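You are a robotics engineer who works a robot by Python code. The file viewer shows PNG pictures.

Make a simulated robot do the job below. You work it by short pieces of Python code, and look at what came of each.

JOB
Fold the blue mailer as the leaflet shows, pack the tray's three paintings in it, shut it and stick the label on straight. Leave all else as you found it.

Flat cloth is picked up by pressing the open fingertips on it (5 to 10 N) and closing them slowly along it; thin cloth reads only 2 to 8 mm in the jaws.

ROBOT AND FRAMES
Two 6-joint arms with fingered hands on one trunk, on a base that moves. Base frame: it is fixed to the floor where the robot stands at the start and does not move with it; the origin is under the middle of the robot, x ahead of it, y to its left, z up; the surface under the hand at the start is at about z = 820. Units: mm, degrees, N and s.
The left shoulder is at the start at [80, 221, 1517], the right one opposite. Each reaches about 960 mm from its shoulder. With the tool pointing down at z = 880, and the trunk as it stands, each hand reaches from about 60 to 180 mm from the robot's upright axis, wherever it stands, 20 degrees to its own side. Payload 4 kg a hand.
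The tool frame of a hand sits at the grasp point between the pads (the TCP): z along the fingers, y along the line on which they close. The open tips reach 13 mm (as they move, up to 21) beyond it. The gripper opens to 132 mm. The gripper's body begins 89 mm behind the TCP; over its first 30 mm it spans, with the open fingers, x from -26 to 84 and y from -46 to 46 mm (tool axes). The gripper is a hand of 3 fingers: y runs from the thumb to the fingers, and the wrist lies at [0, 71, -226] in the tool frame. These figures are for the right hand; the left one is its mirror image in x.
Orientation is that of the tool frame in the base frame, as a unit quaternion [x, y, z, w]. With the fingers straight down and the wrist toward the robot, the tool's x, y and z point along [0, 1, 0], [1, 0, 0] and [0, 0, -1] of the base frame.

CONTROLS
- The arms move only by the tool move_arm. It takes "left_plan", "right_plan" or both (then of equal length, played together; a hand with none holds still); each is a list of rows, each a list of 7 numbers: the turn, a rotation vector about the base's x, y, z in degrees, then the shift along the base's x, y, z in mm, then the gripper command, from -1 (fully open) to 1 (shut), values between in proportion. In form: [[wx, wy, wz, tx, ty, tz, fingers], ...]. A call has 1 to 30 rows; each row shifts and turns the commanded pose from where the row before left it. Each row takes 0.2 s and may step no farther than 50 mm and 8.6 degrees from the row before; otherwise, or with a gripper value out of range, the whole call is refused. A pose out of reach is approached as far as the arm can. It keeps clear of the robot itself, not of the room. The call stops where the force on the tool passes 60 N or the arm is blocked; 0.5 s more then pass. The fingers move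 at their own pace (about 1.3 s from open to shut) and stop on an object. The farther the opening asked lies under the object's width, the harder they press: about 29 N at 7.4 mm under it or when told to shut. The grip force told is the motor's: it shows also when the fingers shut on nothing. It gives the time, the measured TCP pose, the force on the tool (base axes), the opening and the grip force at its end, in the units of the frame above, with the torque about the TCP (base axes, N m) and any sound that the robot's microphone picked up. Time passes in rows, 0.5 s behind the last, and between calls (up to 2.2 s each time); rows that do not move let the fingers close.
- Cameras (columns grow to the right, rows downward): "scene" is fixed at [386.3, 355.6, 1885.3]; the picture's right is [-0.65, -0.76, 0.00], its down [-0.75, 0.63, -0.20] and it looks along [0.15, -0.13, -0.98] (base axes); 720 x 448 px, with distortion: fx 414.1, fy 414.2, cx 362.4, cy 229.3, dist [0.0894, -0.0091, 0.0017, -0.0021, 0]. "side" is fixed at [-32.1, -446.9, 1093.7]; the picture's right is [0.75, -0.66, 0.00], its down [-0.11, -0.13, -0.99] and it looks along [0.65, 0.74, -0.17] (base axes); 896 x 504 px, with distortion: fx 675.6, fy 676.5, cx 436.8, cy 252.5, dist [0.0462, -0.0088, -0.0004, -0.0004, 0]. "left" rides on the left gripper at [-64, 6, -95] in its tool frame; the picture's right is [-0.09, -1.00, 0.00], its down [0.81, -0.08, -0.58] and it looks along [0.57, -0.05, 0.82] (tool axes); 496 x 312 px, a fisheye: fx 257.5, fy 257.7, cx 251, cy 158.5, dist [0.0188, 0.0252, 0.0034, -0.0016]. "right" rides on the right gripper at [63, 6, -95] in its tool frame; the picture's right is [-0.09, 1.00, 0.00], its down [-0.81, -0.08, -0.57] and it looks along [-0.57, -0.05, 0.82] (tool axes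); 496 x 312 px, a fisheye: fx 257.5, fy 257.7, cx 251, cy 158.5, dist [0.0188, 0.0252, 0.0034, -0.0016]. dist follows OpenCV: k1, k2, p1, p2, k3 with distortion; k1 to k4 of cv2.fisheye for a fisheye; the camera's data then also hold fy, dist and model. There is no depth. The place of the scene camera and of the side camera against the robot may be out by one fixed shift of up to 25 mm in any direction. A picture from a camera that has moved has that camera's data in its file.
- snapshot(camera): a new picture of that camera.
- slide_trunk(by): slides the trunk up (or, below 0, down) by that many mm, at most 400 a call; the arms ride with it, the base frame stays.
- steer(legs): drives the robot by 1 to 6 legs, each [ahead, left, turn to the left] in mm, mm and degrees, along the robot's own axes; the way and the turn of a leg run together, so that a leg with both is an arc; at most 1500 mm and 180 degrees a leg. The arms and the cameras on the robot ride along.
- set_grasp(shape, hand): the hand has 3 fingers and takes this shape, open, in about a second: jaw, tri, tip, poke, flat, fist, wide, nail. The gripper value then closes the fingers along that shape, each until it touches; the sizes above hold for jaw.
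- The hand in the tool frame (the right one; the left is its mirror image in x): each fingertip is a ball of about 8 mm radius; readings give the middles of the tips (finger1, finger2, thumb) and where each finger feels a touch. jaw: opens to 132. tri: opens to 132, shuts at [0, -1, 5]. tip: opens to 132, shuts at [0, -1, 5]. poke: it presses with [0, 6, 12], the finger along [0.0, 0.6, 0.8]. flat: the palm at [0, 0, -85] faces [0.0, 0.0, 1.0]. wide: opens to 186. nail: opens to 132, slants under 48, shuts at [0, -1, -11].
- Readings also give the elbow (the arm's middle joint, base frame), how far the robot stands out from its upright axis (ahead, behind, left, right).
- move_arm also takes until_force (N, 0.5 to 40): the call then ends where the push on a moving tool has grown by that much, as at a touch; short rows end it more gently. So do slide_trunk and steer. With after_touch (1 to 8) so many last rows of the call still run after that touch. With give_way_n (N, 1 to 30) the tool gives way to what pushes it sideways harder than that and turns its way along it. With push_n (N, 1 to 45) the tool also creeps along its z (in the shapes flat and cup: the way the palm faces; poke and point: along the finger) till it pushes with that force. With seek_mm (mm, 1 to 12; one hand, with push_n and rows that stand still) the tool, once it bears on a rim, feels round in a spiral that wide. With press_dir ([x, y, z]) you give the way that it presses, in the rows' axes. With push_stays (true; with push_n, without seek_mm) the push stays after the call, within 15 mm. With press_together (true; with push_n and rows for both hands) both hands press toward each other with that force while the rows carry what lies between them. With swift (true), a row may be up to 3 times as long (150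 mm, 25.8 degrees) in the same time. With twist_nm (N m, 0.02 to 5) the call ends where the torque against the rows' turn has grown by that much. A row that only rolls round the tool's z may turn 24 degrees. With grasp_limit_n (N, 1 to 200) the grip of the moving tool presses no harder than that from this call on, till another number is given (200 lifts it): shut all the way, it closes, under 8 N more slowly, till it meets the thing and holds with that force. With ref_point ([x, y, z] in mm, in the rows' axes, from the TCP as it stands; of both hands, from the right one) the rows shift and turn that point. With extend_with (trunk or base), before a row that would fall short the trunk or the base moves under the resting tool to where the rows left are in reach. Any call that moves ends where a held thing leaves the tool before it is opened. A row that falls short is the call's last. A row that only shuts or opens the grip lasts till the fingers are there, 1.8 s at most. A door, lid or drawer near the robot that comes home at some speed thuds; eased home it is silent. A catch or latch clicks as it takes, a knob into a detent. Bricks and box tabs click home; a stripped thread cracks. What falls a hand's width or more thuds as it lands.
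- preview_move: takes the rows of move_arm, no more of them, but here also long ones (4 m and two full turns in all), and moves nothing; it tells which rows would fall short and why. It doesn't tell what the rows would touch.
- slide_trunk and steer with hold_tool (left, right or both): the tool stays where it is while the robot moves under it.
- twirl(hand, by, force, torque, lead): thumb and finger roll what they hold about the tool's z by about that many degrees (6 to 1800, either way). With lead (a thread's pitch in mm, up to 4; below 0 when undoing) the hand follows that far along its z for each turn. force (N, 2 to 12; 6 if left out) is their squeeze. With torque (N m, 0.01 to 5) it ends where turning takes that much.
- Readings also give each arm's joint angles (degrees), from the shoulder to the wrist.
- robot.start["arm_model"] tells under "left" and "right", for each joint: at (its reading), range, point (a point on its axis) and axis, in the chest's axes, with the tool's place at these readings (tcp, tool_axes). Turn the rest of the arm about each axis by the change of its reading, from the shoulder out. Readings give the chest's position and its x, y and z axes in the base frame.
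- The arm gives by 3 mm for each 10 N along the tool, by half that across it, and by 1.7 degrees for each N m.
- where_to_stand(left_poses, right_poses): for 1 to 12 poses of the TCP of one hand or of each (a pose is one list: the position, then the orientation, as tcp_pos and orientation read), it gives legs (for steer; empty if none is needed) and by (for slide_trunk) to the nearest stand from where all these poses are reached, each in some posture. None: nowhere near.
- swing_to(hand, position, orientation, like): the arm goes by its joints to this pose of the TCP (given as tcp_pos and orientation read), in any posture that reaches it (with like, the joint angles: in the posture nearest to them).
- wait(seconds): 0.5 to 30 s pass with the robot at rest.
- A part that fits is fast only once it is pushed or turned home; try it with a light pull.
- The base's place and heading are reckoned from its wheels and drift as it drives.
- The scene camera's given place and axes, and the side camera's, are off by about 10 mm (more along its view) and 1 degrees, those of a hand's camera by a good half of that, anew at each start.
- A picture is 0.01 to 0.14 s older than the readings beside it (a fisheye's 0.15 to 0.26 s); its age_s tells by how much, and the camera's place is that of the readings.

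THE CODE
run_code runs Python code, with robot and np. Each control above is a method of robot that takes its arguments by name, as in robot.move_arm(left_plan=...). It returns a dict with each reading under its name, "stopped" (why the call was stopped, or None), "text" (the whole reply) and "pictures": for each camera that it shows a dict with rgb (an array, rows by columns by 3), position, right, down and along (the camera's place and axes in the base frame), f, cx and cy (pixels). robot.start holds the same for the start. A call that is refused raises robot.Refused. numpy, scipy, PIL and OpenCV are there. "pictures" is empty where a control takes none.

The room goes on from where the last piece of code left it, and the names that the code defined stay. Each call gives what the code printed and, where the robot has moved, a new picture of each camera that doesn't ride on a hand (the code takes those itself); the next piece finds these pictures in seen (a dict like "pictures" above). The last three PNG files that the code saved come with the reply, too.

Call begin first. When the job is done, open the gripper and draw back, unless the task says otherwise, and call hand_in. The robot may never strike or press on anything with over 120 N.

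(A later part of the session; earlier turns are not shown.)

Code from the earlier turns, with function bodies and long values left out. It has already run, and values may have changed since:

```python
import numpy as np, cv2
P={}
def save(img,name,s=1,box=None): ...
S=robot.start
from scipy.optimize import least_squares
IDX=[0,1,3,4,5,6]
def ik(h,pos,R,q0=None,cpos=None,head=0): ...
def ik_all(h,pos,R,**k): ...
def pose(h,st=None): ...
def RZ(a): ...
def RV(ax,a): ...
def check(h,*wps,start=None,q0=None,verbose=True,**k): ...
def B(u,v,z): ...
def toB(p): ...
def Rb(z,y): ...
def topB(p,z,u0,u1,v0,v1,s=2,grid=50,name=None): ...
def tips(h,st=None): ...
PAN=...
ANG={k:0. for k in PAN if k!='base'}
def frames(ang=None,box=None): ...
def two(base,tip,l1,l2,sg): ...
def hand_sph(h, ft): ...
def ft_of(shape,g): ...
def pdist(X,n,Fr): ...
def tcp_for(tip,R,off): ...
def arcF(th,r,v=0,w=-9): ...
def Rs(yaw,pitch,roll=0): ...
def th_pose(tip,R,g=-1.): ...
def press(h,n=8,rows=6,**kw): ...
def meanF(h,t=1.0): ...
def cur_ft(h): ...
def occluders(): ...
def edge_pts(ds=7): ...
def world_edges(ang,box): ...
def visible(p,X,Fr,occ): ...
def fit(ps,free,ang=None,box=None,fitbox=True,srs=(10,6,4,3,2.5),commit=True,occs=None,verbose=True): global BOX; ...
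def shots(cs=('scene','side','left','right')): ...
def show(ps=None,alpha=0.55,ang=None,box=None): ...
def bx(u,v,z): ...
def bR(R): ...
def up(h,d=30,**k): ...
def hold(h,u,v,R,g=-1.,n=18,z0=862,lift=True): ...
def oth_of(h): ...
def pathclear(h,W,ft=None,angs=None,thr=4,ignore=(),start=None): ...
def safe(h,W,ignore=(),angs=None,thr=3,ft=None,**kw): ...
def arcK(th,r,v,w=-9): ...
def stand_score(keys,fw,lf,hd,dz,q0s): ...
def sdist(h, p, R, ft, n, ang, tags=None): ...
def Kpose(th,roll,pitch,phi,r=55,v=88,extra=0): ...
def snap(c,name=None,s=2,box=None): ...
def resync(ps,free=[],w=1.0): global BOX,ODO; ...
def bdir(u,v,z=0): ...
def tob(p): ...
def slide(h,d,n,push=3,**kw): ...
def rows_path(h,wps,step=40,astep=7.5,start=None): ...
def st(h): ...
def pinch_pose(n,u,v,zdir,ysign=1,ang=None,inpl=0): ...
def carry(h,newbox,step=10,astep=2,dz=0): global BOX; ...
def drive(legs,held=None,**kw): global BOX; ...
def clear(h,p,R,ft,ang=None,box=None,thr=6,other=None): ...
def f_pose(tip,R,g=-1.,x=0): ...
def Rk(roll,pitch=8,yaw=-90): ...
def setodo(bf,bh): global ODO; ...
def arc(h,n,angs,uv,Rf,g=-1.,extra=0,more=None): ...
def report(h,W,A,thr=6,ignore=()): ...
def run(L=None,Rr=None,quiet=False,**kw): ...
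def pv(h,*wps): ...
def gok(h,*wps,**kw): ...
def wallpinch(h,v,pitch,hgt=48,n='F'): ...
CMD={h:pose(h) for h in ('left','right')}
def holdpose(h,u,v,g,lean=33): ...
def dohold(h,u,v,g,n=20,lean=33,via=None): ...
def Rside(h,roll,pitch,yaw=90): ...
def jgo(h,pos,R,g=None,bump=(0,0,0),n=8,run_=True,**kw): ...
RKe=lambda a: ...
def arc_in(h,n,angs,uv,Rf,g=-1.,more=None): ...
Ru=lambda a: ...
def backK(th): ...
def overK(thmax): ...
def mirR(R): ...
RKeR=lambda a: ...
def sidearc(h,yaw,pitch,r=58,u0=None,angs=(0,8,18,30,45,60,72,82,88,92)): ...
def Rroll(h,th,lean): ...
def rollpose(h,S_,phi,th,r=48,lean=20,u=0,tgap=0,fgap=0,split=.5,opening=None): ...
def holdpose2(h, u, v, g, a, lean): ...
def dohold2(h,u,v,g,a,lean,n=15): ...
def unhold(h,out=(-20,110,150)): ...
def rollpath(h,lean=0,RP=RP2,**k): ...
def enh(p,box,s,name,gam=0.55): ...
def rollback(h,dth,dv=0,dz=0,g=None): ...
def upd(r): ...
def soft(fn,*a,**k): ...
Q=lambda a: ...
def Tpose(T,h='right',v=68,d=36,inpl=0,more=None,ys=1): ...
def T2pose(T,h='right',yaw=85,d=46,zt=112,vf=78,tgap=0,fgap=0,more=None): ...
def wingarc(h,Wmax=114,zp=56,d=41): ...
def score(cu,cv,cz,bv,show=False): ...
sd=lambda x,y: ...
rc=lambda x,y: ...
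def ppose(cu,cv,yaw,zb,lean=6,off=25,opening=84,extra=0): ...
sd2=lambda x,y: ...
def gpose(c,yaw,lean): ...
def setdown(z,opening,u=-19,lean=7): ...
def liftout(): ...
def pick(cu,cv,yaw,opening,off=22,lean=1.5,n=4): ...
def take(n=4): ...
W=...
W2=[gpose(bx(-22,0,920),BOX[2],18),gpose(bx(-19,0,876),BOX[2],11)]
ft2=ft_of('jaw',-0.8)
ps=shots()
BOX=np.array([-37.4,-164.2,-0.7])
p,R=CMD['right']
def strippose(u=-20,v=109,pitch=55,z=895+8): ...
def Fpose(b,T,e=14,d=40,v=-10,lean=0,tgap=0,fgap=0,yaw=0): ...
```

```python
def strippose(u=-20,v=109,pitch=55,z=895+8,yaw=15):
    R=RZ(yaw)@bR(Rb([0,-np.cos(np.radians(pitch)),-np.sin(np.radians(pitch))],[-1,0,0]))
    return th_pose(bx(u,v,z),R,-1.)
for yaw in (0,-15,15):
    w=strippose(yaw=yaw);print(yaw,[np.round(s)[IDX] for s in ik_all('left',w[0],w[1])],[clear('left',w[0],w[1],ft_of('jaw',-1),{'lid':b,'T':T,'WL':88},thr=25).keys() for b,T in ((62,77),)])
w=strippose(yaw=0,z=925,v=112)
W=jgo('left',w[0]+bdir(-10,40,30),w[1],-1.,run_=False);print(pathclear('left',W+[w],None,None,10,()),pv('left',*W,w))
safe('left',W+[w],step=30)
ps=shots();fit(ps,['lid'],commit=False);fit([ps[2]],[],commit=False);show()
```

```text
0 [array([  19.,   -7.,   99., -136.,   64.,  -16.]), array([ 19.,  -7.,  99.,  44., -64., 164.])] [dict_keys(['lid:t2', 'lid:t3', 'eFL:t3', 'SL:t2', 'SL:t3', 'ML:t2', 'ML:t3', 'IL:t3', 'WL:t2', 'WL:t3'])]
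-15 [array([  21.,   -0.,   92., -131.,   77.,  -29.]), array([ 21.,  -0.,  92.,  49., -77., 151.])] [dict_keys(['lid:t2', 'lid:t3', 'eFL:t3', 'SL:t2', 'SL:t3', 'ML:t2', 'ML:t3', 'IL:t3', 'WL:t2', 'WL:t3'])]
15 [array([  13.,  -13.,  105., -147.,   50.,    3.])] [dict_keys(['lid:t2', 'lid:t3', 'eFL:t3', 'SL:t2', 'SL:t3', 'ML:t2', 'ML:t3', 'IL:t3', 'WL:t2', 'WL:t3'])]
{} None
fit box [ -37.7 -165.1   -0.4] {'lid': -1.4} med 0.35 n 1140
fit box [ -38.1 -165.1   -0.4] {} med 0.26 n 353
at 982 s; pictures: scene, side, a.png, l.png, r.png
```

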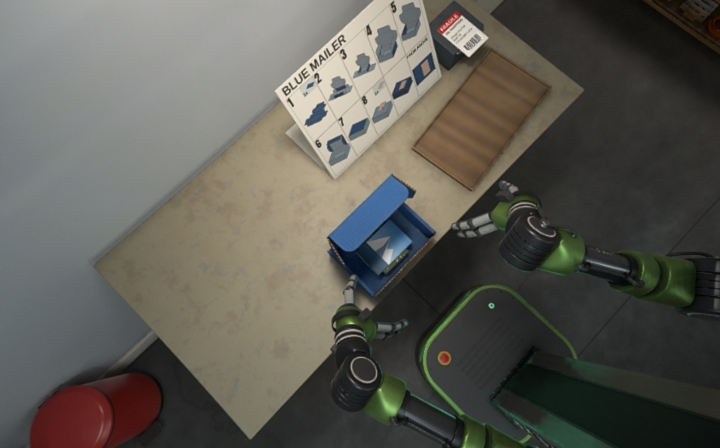

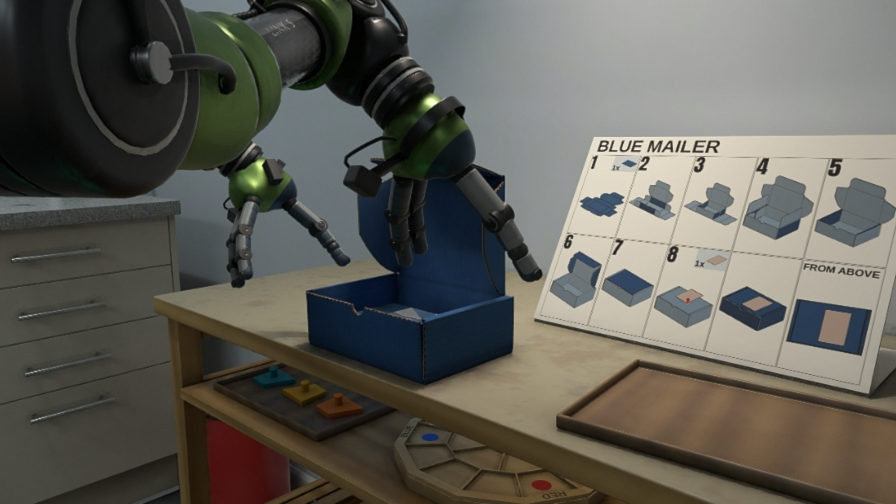

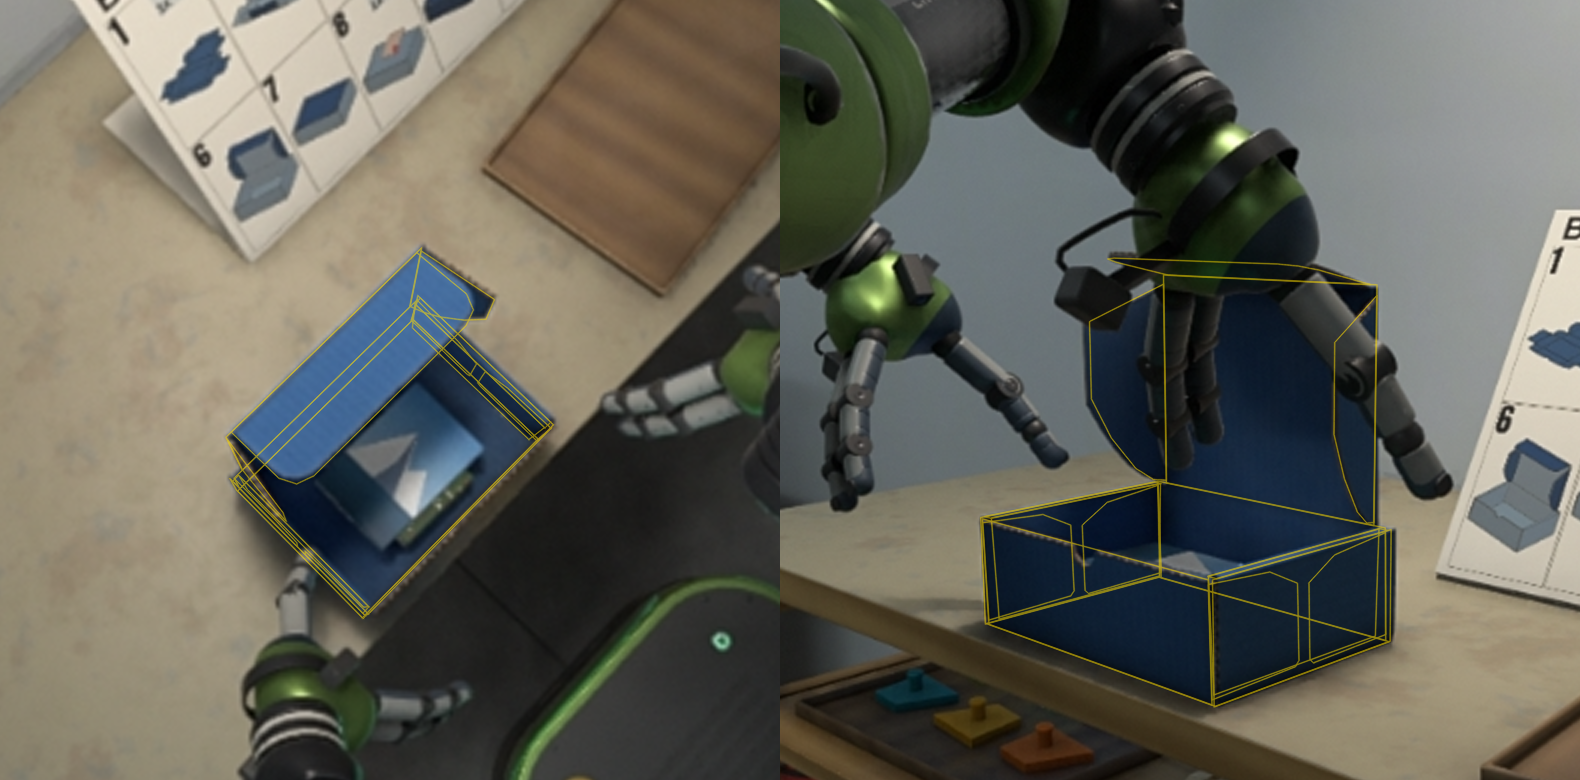

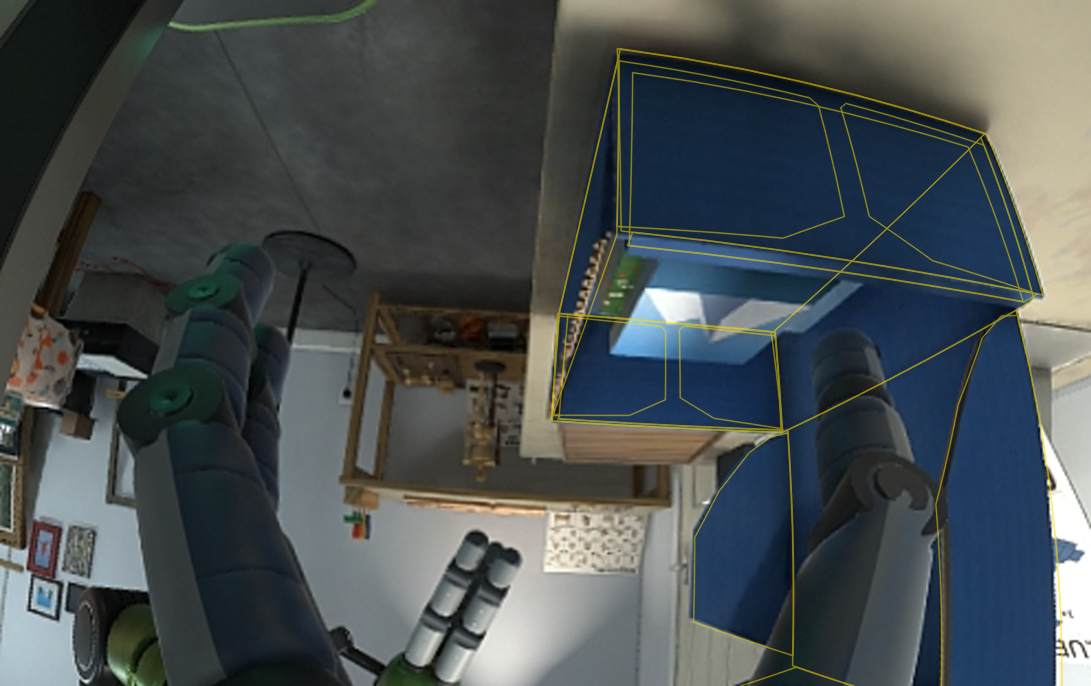

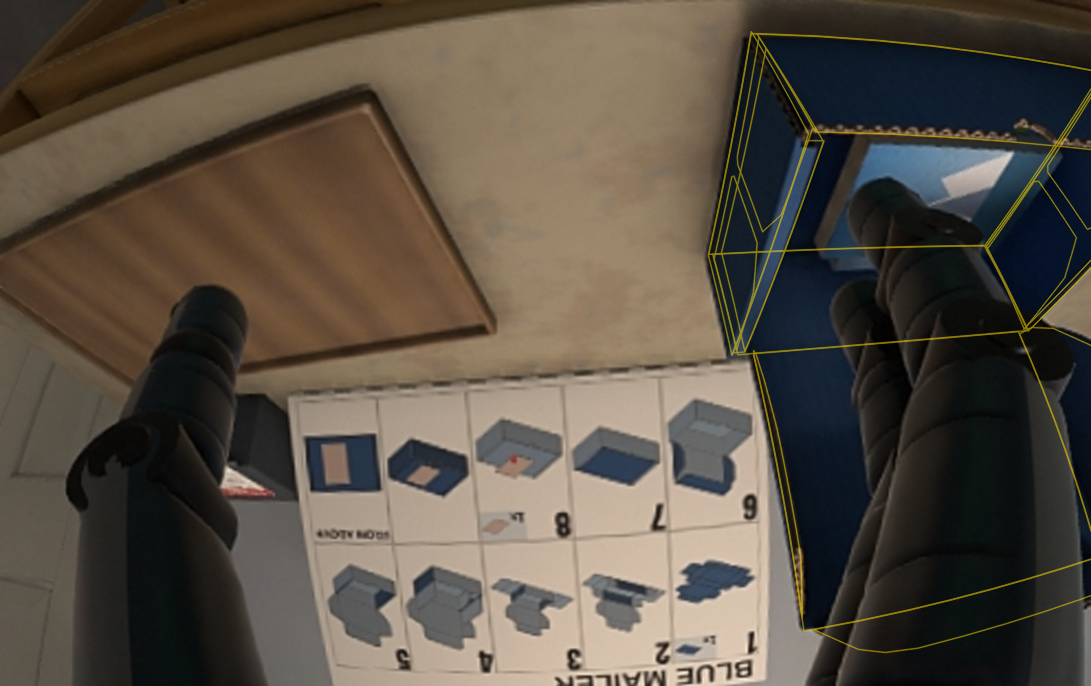

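```python
BOX=np.array([-37.8,-165.0,-0.5])
fit(ps,['F'],fitbox=False)
w=strippose(yaw=0,z=906,v=108.5);gok('left',w,step=6,quiet=True)
press('left',15,rows=8,press_dir=[0,0,-1],quiet=True);st('left')
pl,Rl=pose('left');print('contact',np.round(tob(pl+Rl@np.array(S['left_touch'][2])),1))
WL_=[];AL_=[]
for b,roll,pitch,yaw in [(-8,12,8,86),(8,12,10,85),(22,12,14,84),(36,12,18,82),(48,12,22,80),(58,12,24,78),(62,12,24,78)]:
    w,an=arc('right','lid',[b],(149+112,-62),Rside('right',roll,pitch,yaw));WL_+=w;AL_+=an
report('right',WL_,AL_,thr=8)
p0=(WL_[0][0]+bdir(6,-85,5),WL_[0][1],-1.);p1=(WL_[0][0]+bdir(-60,-130,15),WL_[0][1],-1.)
W=jgo('right',p1[0],p1[1],-1.,bump=(0,-30,10),run_=False)
print(pathclear('right',W+[p0,WL_[0]],None,None,8,()),pv('right',*W,p0,*WL_));check('right',*W,p0,*WL_)
```

```text
fit box [ -37.8 -165.    -0.5] {'F': 88.8} med 0.36 n 1140
left [[-168.0, 118.0, 887.0], [-170.0, 99.0, 901.0], [-20.0, 108.0, 899.0]] F [-2.7  0.1 13.2] [None, None, [-1.3, -75.6, 10.5]]
contact [-19.7 105.5 893.9]
{'lid': -8} {'lid:t1': 4.0, 'lid:t2': -3.0, 'lid:t3': -0.0, 'WR:t1': 4.0, 'WR:t2': -3.0, 'WR:t3': 4.0}
{'lid': 8} {'lid:t1': 4.0, 'lid:t2': -3.0, 'lid:t3': 0.0, 'WR:t1': 4.0, 'WR:t2': -3.0, 'WR:t3': 4.0}
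{'lid': 22} {'lid:t1': 4.0, 'lid:t2': -1.0, 'lid:t3': 0.0, 'WR:t1': 4.0, 'WR:t2': -1.0, 'WR:t3': 5.0}
{'lid': 36} {'lid:t1': 8.0, 'lid:t2': 2.0, 'lid:t3': -0.0, 'WR:t1': 8.0, 'WR:t2': 4.0}
{'lid': 48} {'lid:t2': 5.0, 'lid:t3': -0.0}
{'lid': 58} {'lid:t3': 0.0}
{'lid': 62} {'lid:t3': 0.0}
{} None
right maxerr 0.0 at 5/28 min [ -29.   -6.   72.  -42. -106.  -93.] max [ 11.  25. 114.  44. -81. -65.] end [-14.   2. 102.  20. -82. -65.] jump 11.0
at 985 s; pictures: scene, side
```

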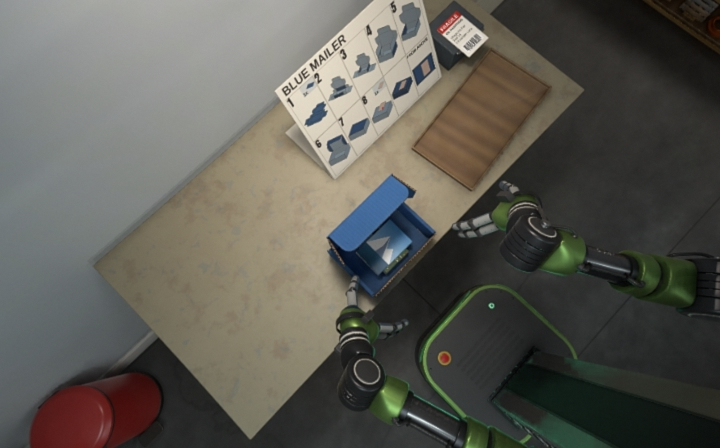

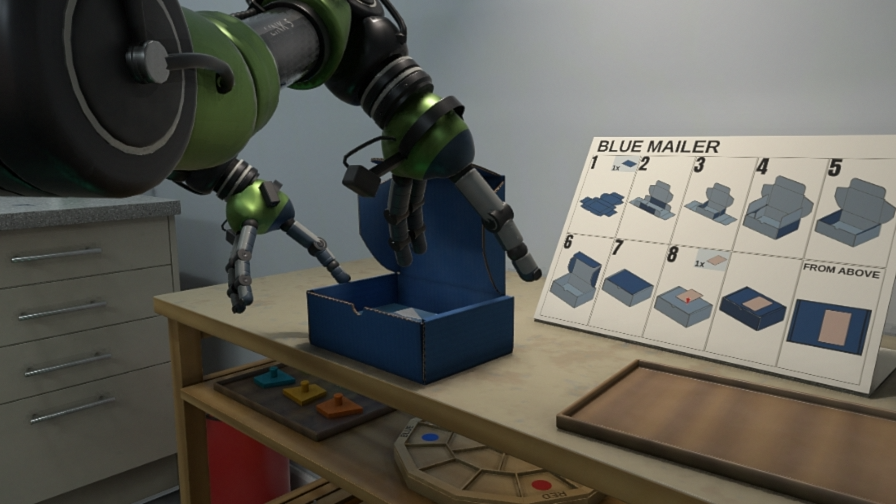

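```python
safe('right',W,step=35);safe('right',[p0],step=20);gok('right',WL_[0],step=12,quiet=True)
for w,a in zip(WL_[1:5],AL_[1:5]):
    gok('right',w,step=4,astep=2,quiet=True);f=meanF('right',.5);print(a,f,S.get('right_touch'),np.round(meanF('left',.5),1))
    if np.linalg.norm(f)>5: break
ps=shots();a,_=fit(ps,['lid','WL','WR','T'],dict(a,WL=86,WR=84),fitbox=False,commit=False);show(ang=a)
```

```text
{'lid': 8} [ 1.  -0.3 -0.8] [None, None, [9.5, -61.2, -36.2]] [-0.4  3.6 13.6]
{'lid': 22} [0.2 0.5 0.2] [None, None, [10.6, -51.8, -58.1]] [ 0.4 -0.   0.1]
{'lid': 36} [ 1.1 -0.6  0.4] [None, None, [7.7, -74.6, 5.9]] [-0.   0.2  0.1]
{'lid': 48} [ 0.9 -0.5 -0. ] [None, None, [7.7, -74.6, 5.1]] [-0.2  0.1  0.2]
fit box [ -37.8 -165.    -0.5] {'lid': 49.3, 'WL': 76.0, 'WR': 122.0, 'T': 58.0} med 0.73 n 291
at 1006 s; pictures: scene, side, a.png, l.png, r.png
```

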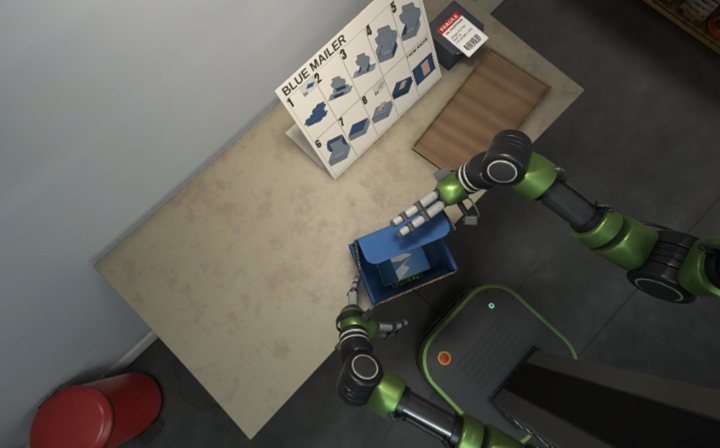

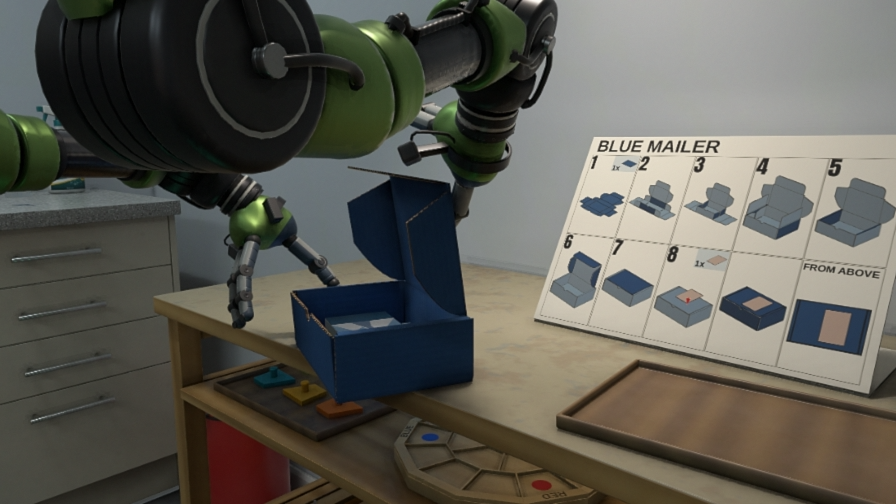

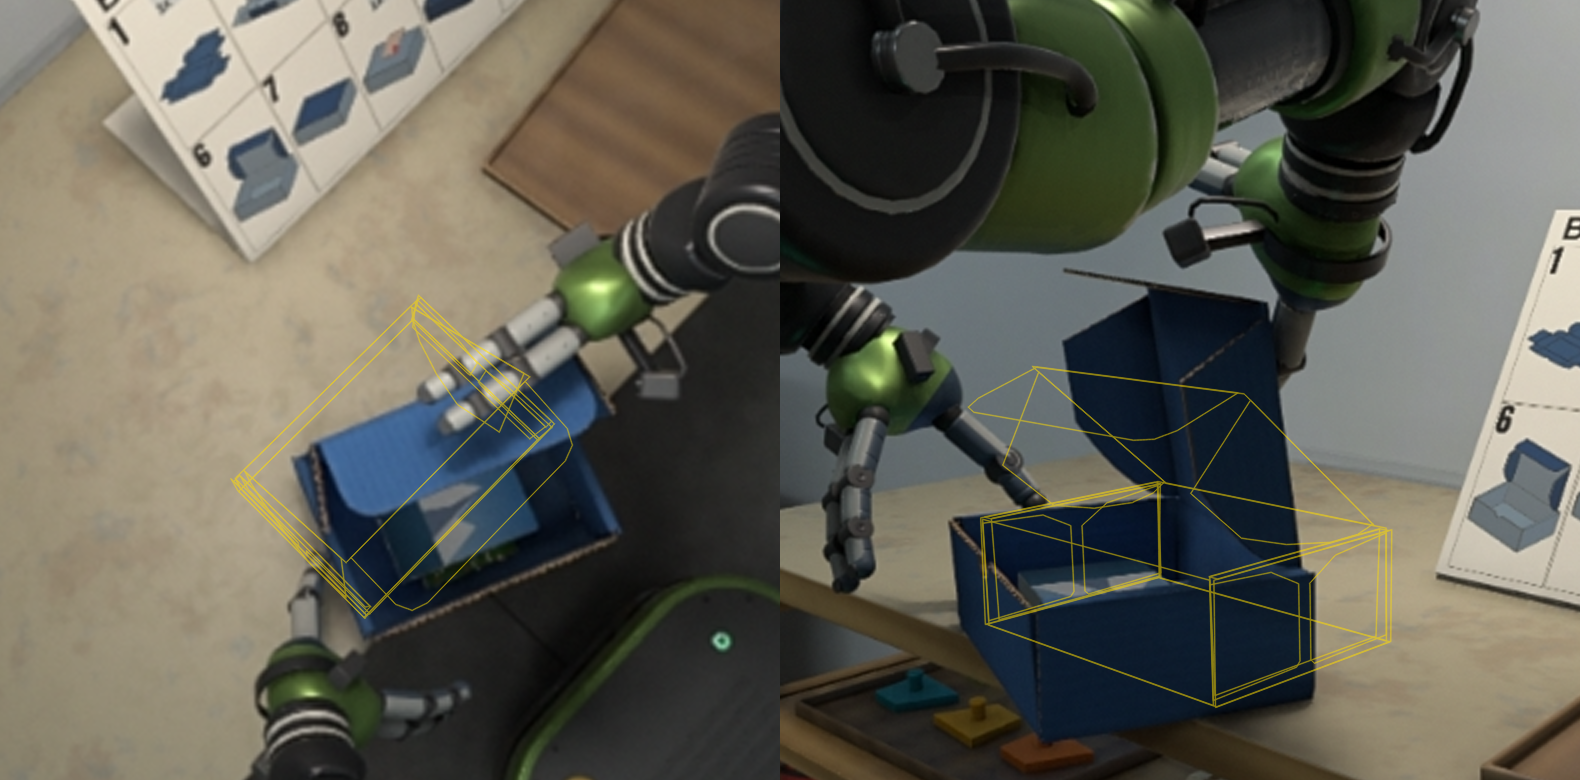

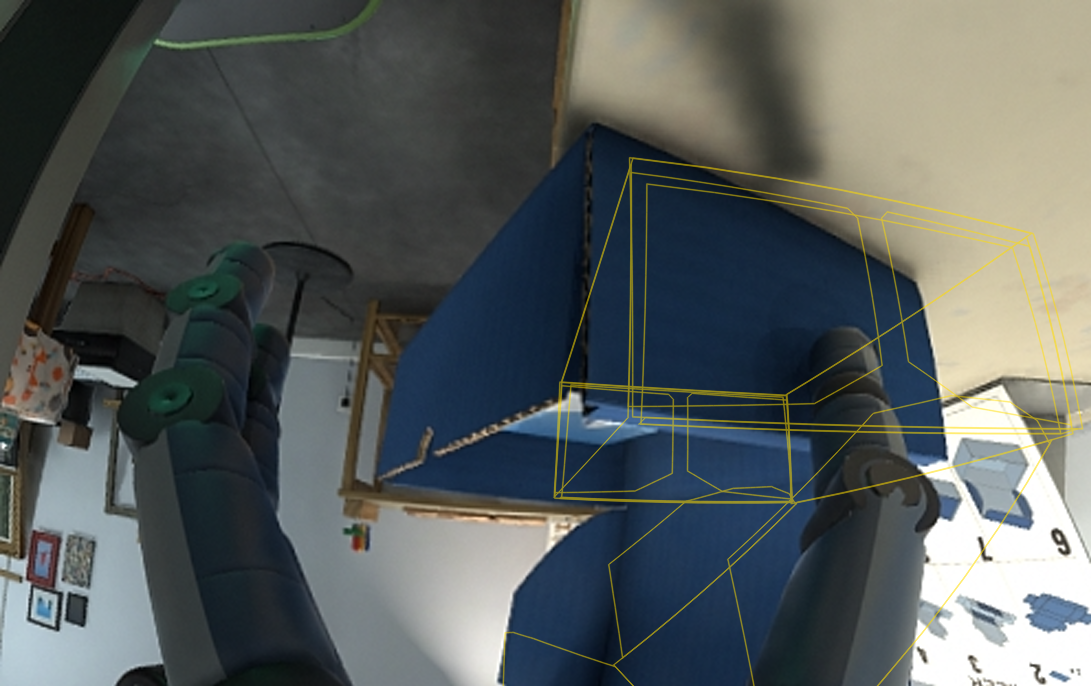

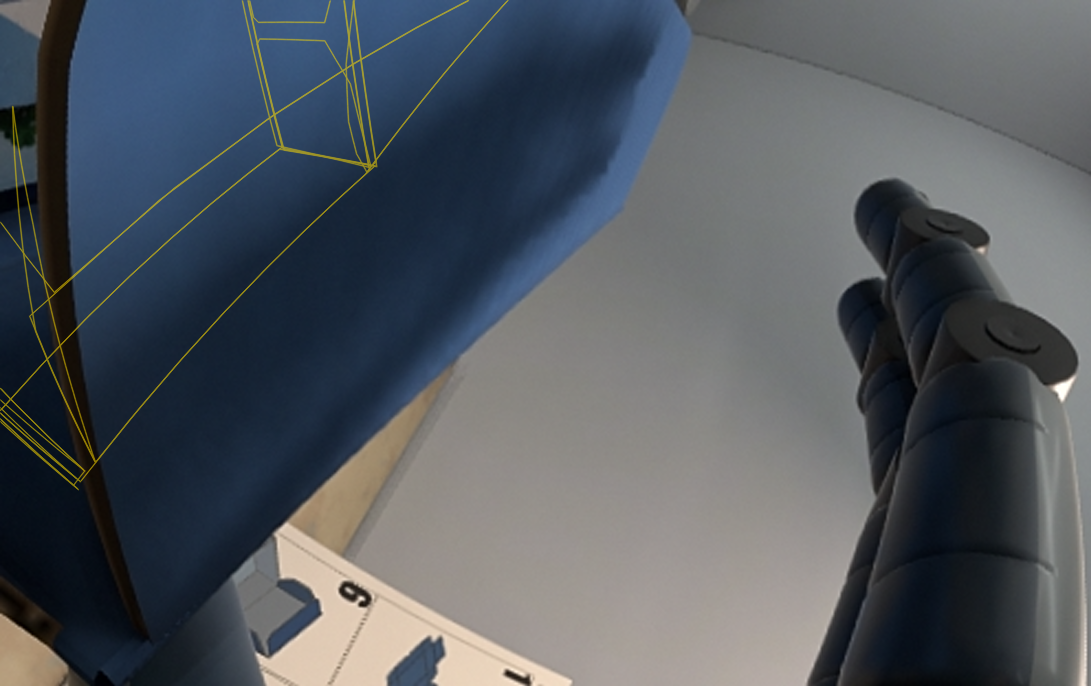

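```python
best=[]
for b in (5,12,20):
    a,bb=fit(ps[:3],['lid','WL','WR','T'],{'lid':b},box=[-97,-177,-23],commit=False,srs=(14,10,6,4,3,2.5));best.append((a,bb))
a,bb=best[1];ANG.update(a);BOX=np.array(bb);show()
st('left');st('right');print([np.round(toB(bx(u,v,0))[:2]) for u,v in ((-76,108),(-76,-108),(76,-108),(76,108))])
```

```text
fit box [ -98.4 -172.8  -23.5] {'lid': 5.6, 'WL': 83.2, 'WR': 75.3, 'T': 88.5} med 0.35 n 910
fit box [ -98.4 -172.8  -23.4] {'lid': 6.0, 'WL': 83.4, 'WR': 74.7, 'T': 107.0} med 0.34 n 901
fit box [ -98.3 -172.8  -23.4] {'lid': 6.1, 'WL': 83.2, 'WR': 74.6, 'T': 108.5} med 0.35 n 901
left [[-148.0, 72.0, 869.0], [-141.0, 54.0, 883.0], [-8.0, 120.0, 876.0]] F [-0.9  0.3 -0.5] None
right [[23.0, 14.0, 1109.0], [46.0, 20.0, 1114.0], [75.0, -27.0, 974.0]] F [-0.1 -0.7  0. ] [None, None, [7.8, -74.1, 4.9]]
[array([-125.,  -43.]), array([-211., -242.]), array([ -72., -302.]), array([  14., -104.])]
at 1006 s; pictures: a.png, l.png, r.png
```

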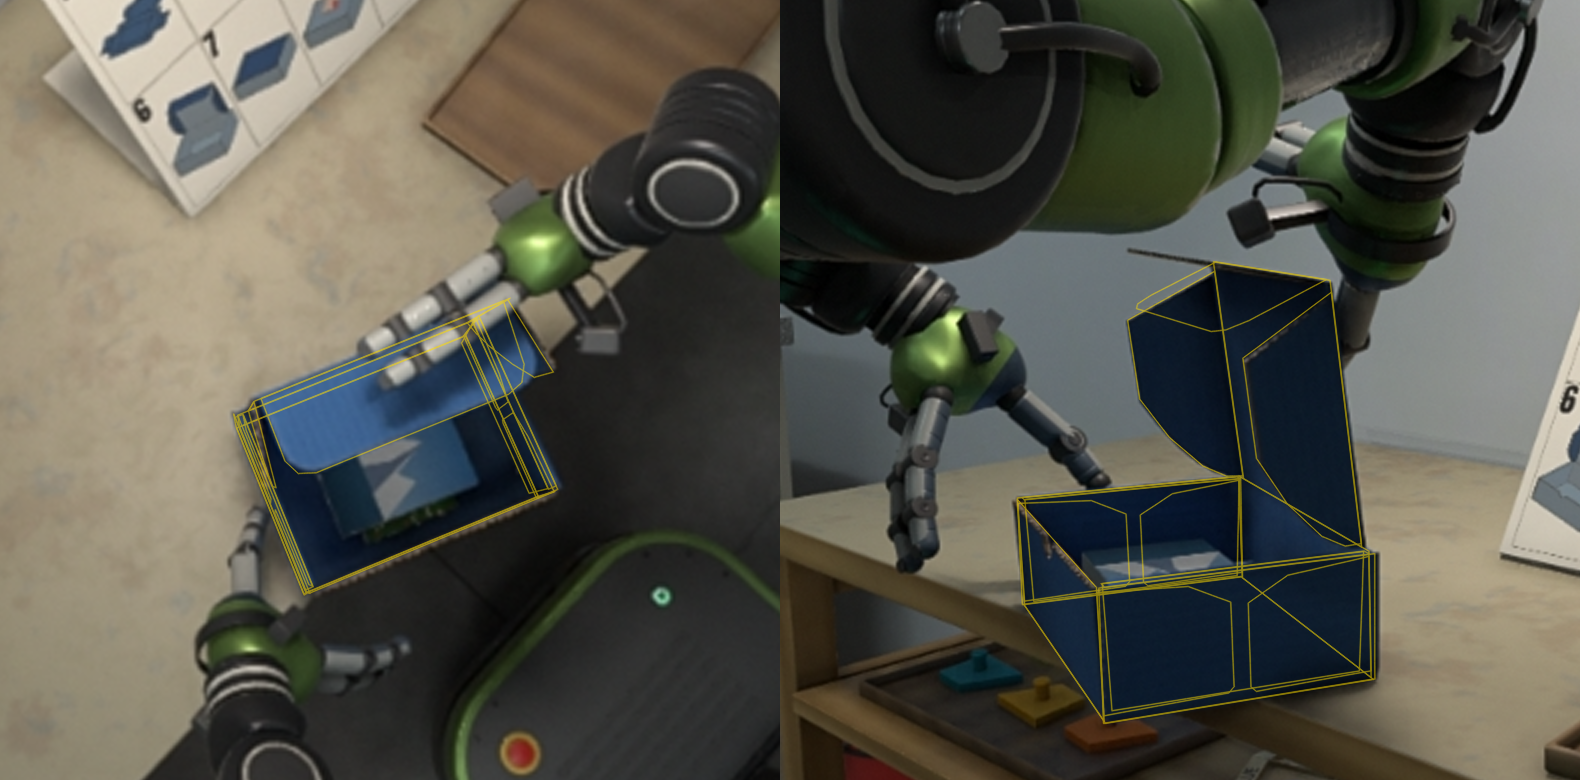

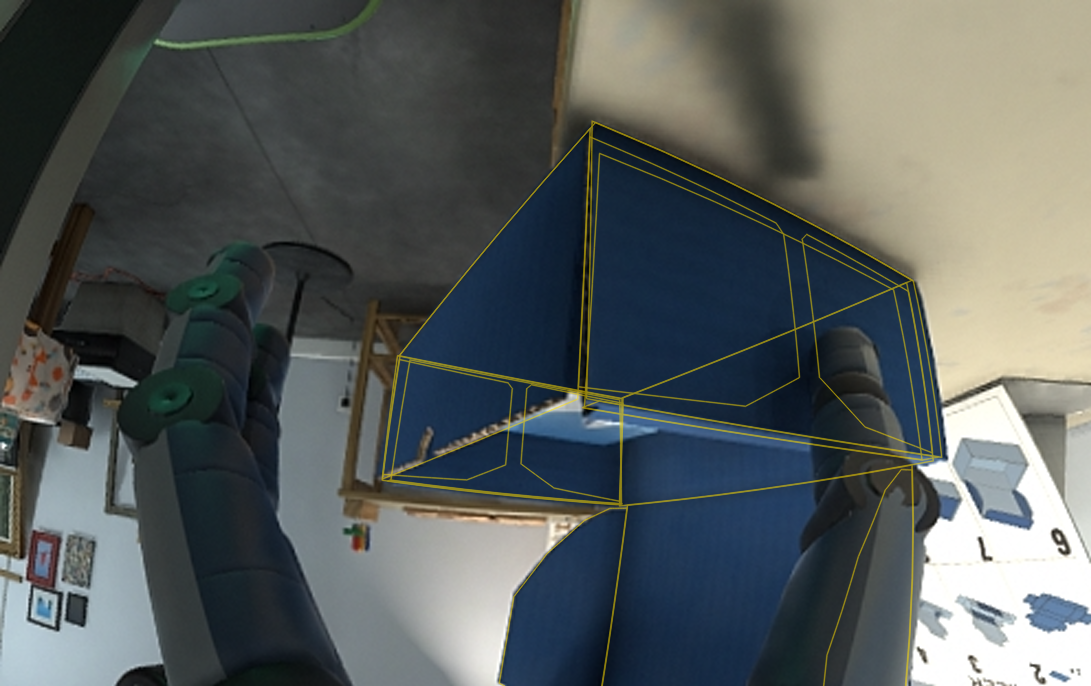

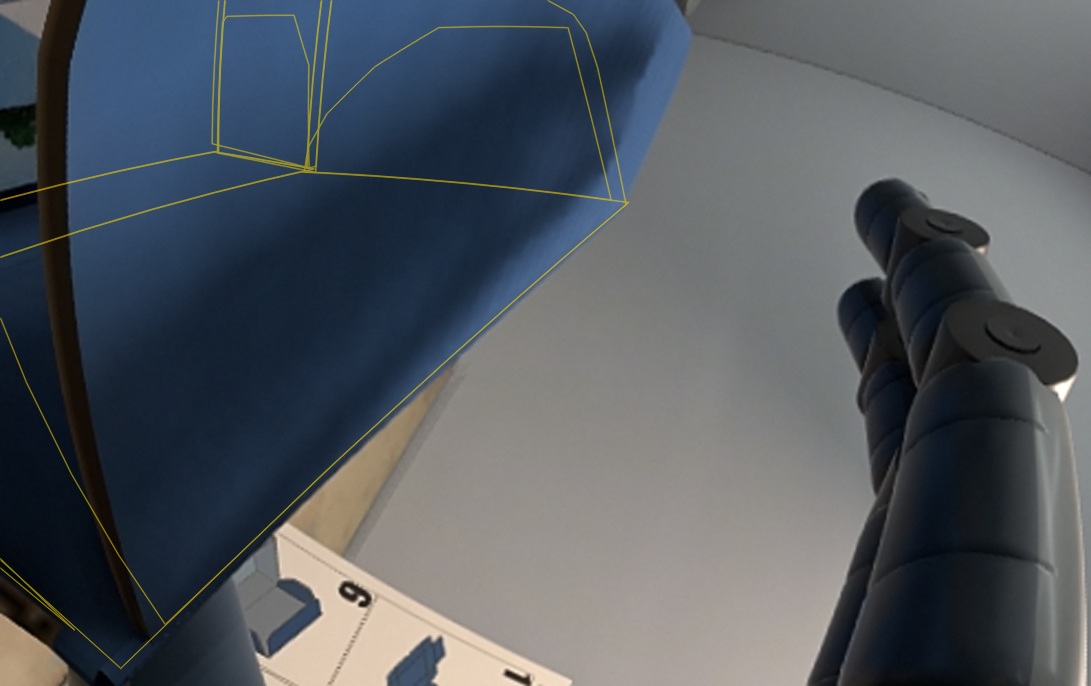

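```python
import inspect
ANG['T']=77
print(ANG, BOX)
```

```text
{'F': np.float64(88.80367528859806), 'K': 91, 'lid': np.float64(6.006675428183904), 'T': 77, 'eFL': 90, 'eKL': 90, 'SL': 90, 'ML': 90, 'IL': 90, 'WL': np.float64(83.37205010486001), 'eFR': 90, 'eKR': 90, 'SR': 90, 'MR': 90, 'IR': 90, 'WR': np.float64(74.68232617928983)} [ -98.4 -172.8  -23.4]
at 1006 s; pictures: none, as the robot has not moved
```

```python
ps=shots()
show(ps)
st('left'); st('right')
print(PAN.keys())
```

```text
left [[-148.0, 72.0, 869.0], [-141.0, 54.0, 883.0], [-8.0, 120.0, 876.0]] F [-0.9  0.3 -0.5] None
right [[23.0, 14.0, 1109.0], [46.0, 20.0, 1114.0], [75.0, -27.0, 974.0]] F [-0.1 -0.7  0. ] [None, None, [7.8, -74.1, 4.9]]
dict_keys(['base', 'F', 'K', 'lid', 'T', 'eFL', 'eKL', 'SL', 'ML', 'IL', 'WL', 'eFR', 'eKR', 'SR', 'MR', 'IR', 'WR'])
at 1006 s; pictures: a.png, l.png, r.png
```

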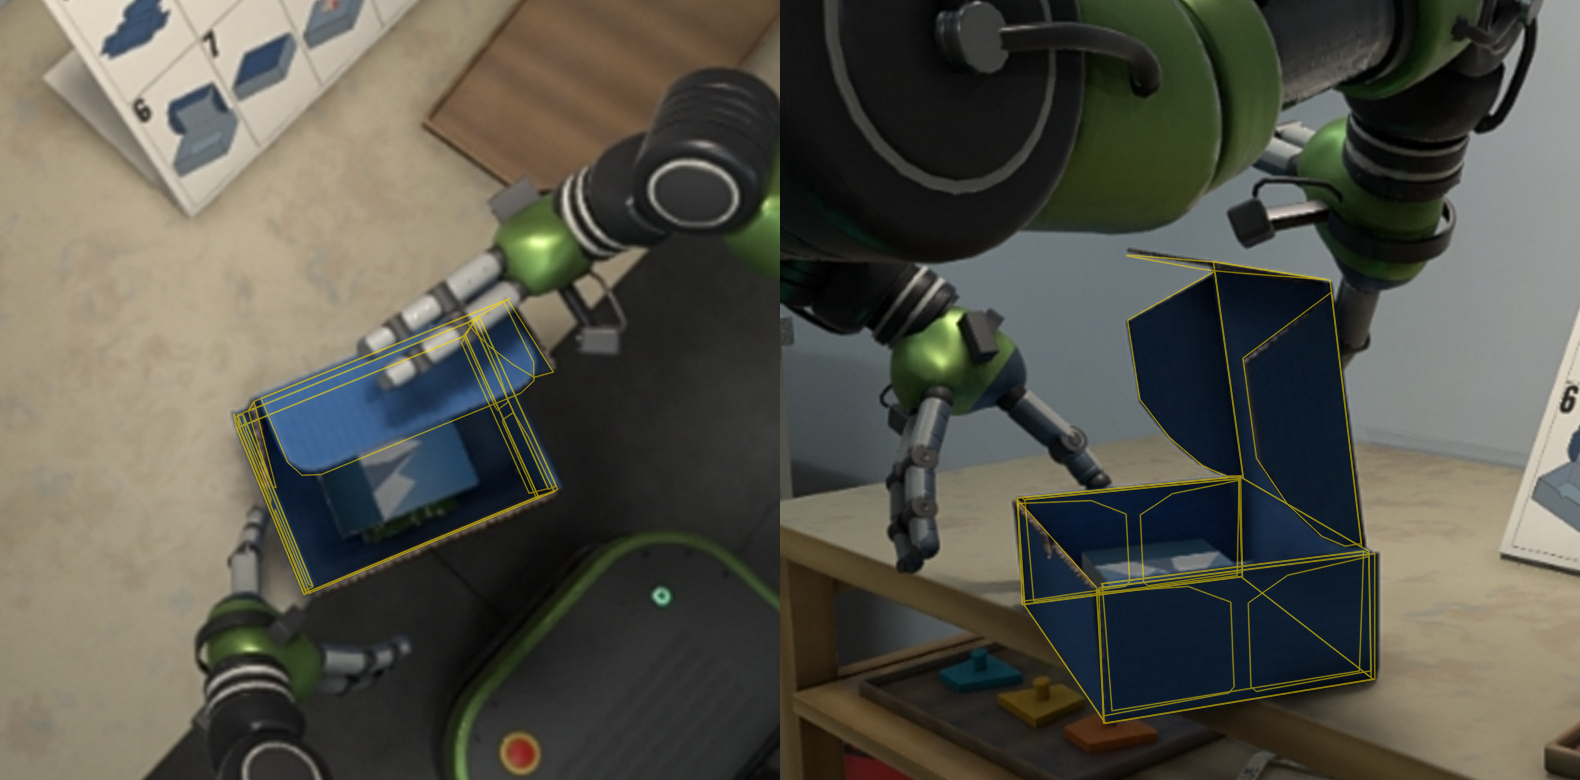

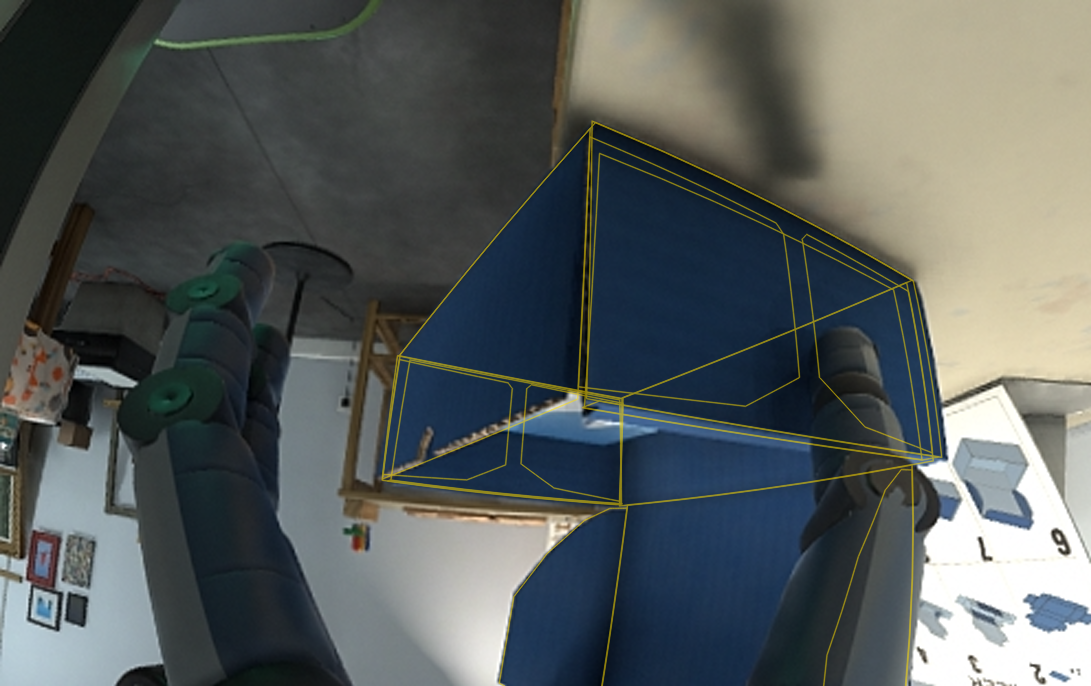

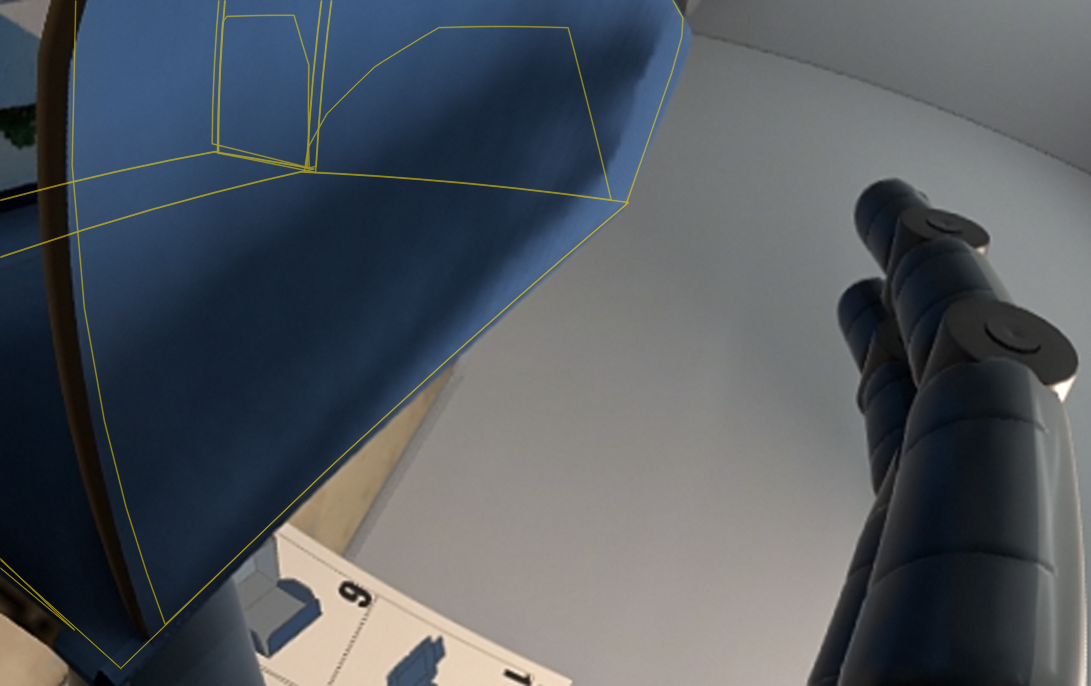

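```python
for h in ('left','right'):
    print(h, np.round(tob(pose(h)[0])), np.round(tob(CMD[h][0])), S[h+'_joint angles'])
    CMD[h]=pose(h)
p,R=pose('right')
W=[(p+bdir(22,0,0),R,-1.)]
print(pathclear('right',W,angs=[{'lid':0}]))
pl,Rl=pose('left')
WL_=[(pl+bdir(0,25,10),Rl,-1.),(pl+bdir(0,70,70),Rl,-1.)]
print(pathclear('left',WL_)); check('left',*WL_)
```

```text
left [-78.  94. 880.] [-78.  94. 880.] [17.6, -7.3, 0.0, 94.3, 46.0, -59.6, 160.4]
right [  55.   -9. 1046.] [  54.   -9. 1046.] [-11.8, 4.6, 0.0, 101.7, 23.2, -83.5, -68.6]
{'lid:t1': (3.0, 0), 'lid:t3': (4.0, 0), 'T:t1': (4.0, 0), 'WR:t1': (4.0, 0)}
{}
left maxerr 0.0 at 1/3 min [ 21.  -5.  94.  45. -74. 160.] max [ 26.   0.  99.  46. -64. 163.] end [ 26.   0.  99.  45. -74. 163.] jump 5.0
at 1006 s; pictures: none, as the robot has not moved
```

```python
gok('left',*WL_,step=15,quiet=True); st('left')
gok('right',(p+bdir(24,0,0),R,-1.),step=4,quiet=True); st('right')
ps=shots()
fit(ps,['lid','WL','WR'])
show(ps)
```

```text
left [[-149.0, 144.0, 939.0], [-142.0, 126.0, 953.0], [-9.0, 192.0, 946.0]] F [ 0.1  0.9 -0.5] None
right [[45.0, 14.0, 1108.0], [68.0, 20.0, 1113.0], [98.0, -26.0, 973.0]] F [ 0.2 -0.4  0. ] None
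fit box [ -97.9 -171.7  -23.3] {'lid': 1.3, 'WL': 79.6, 'WR': 73.9} med 0.43 n 1171
at 1010 s; pictures: scene, side, a.png, l.png, r.png
```

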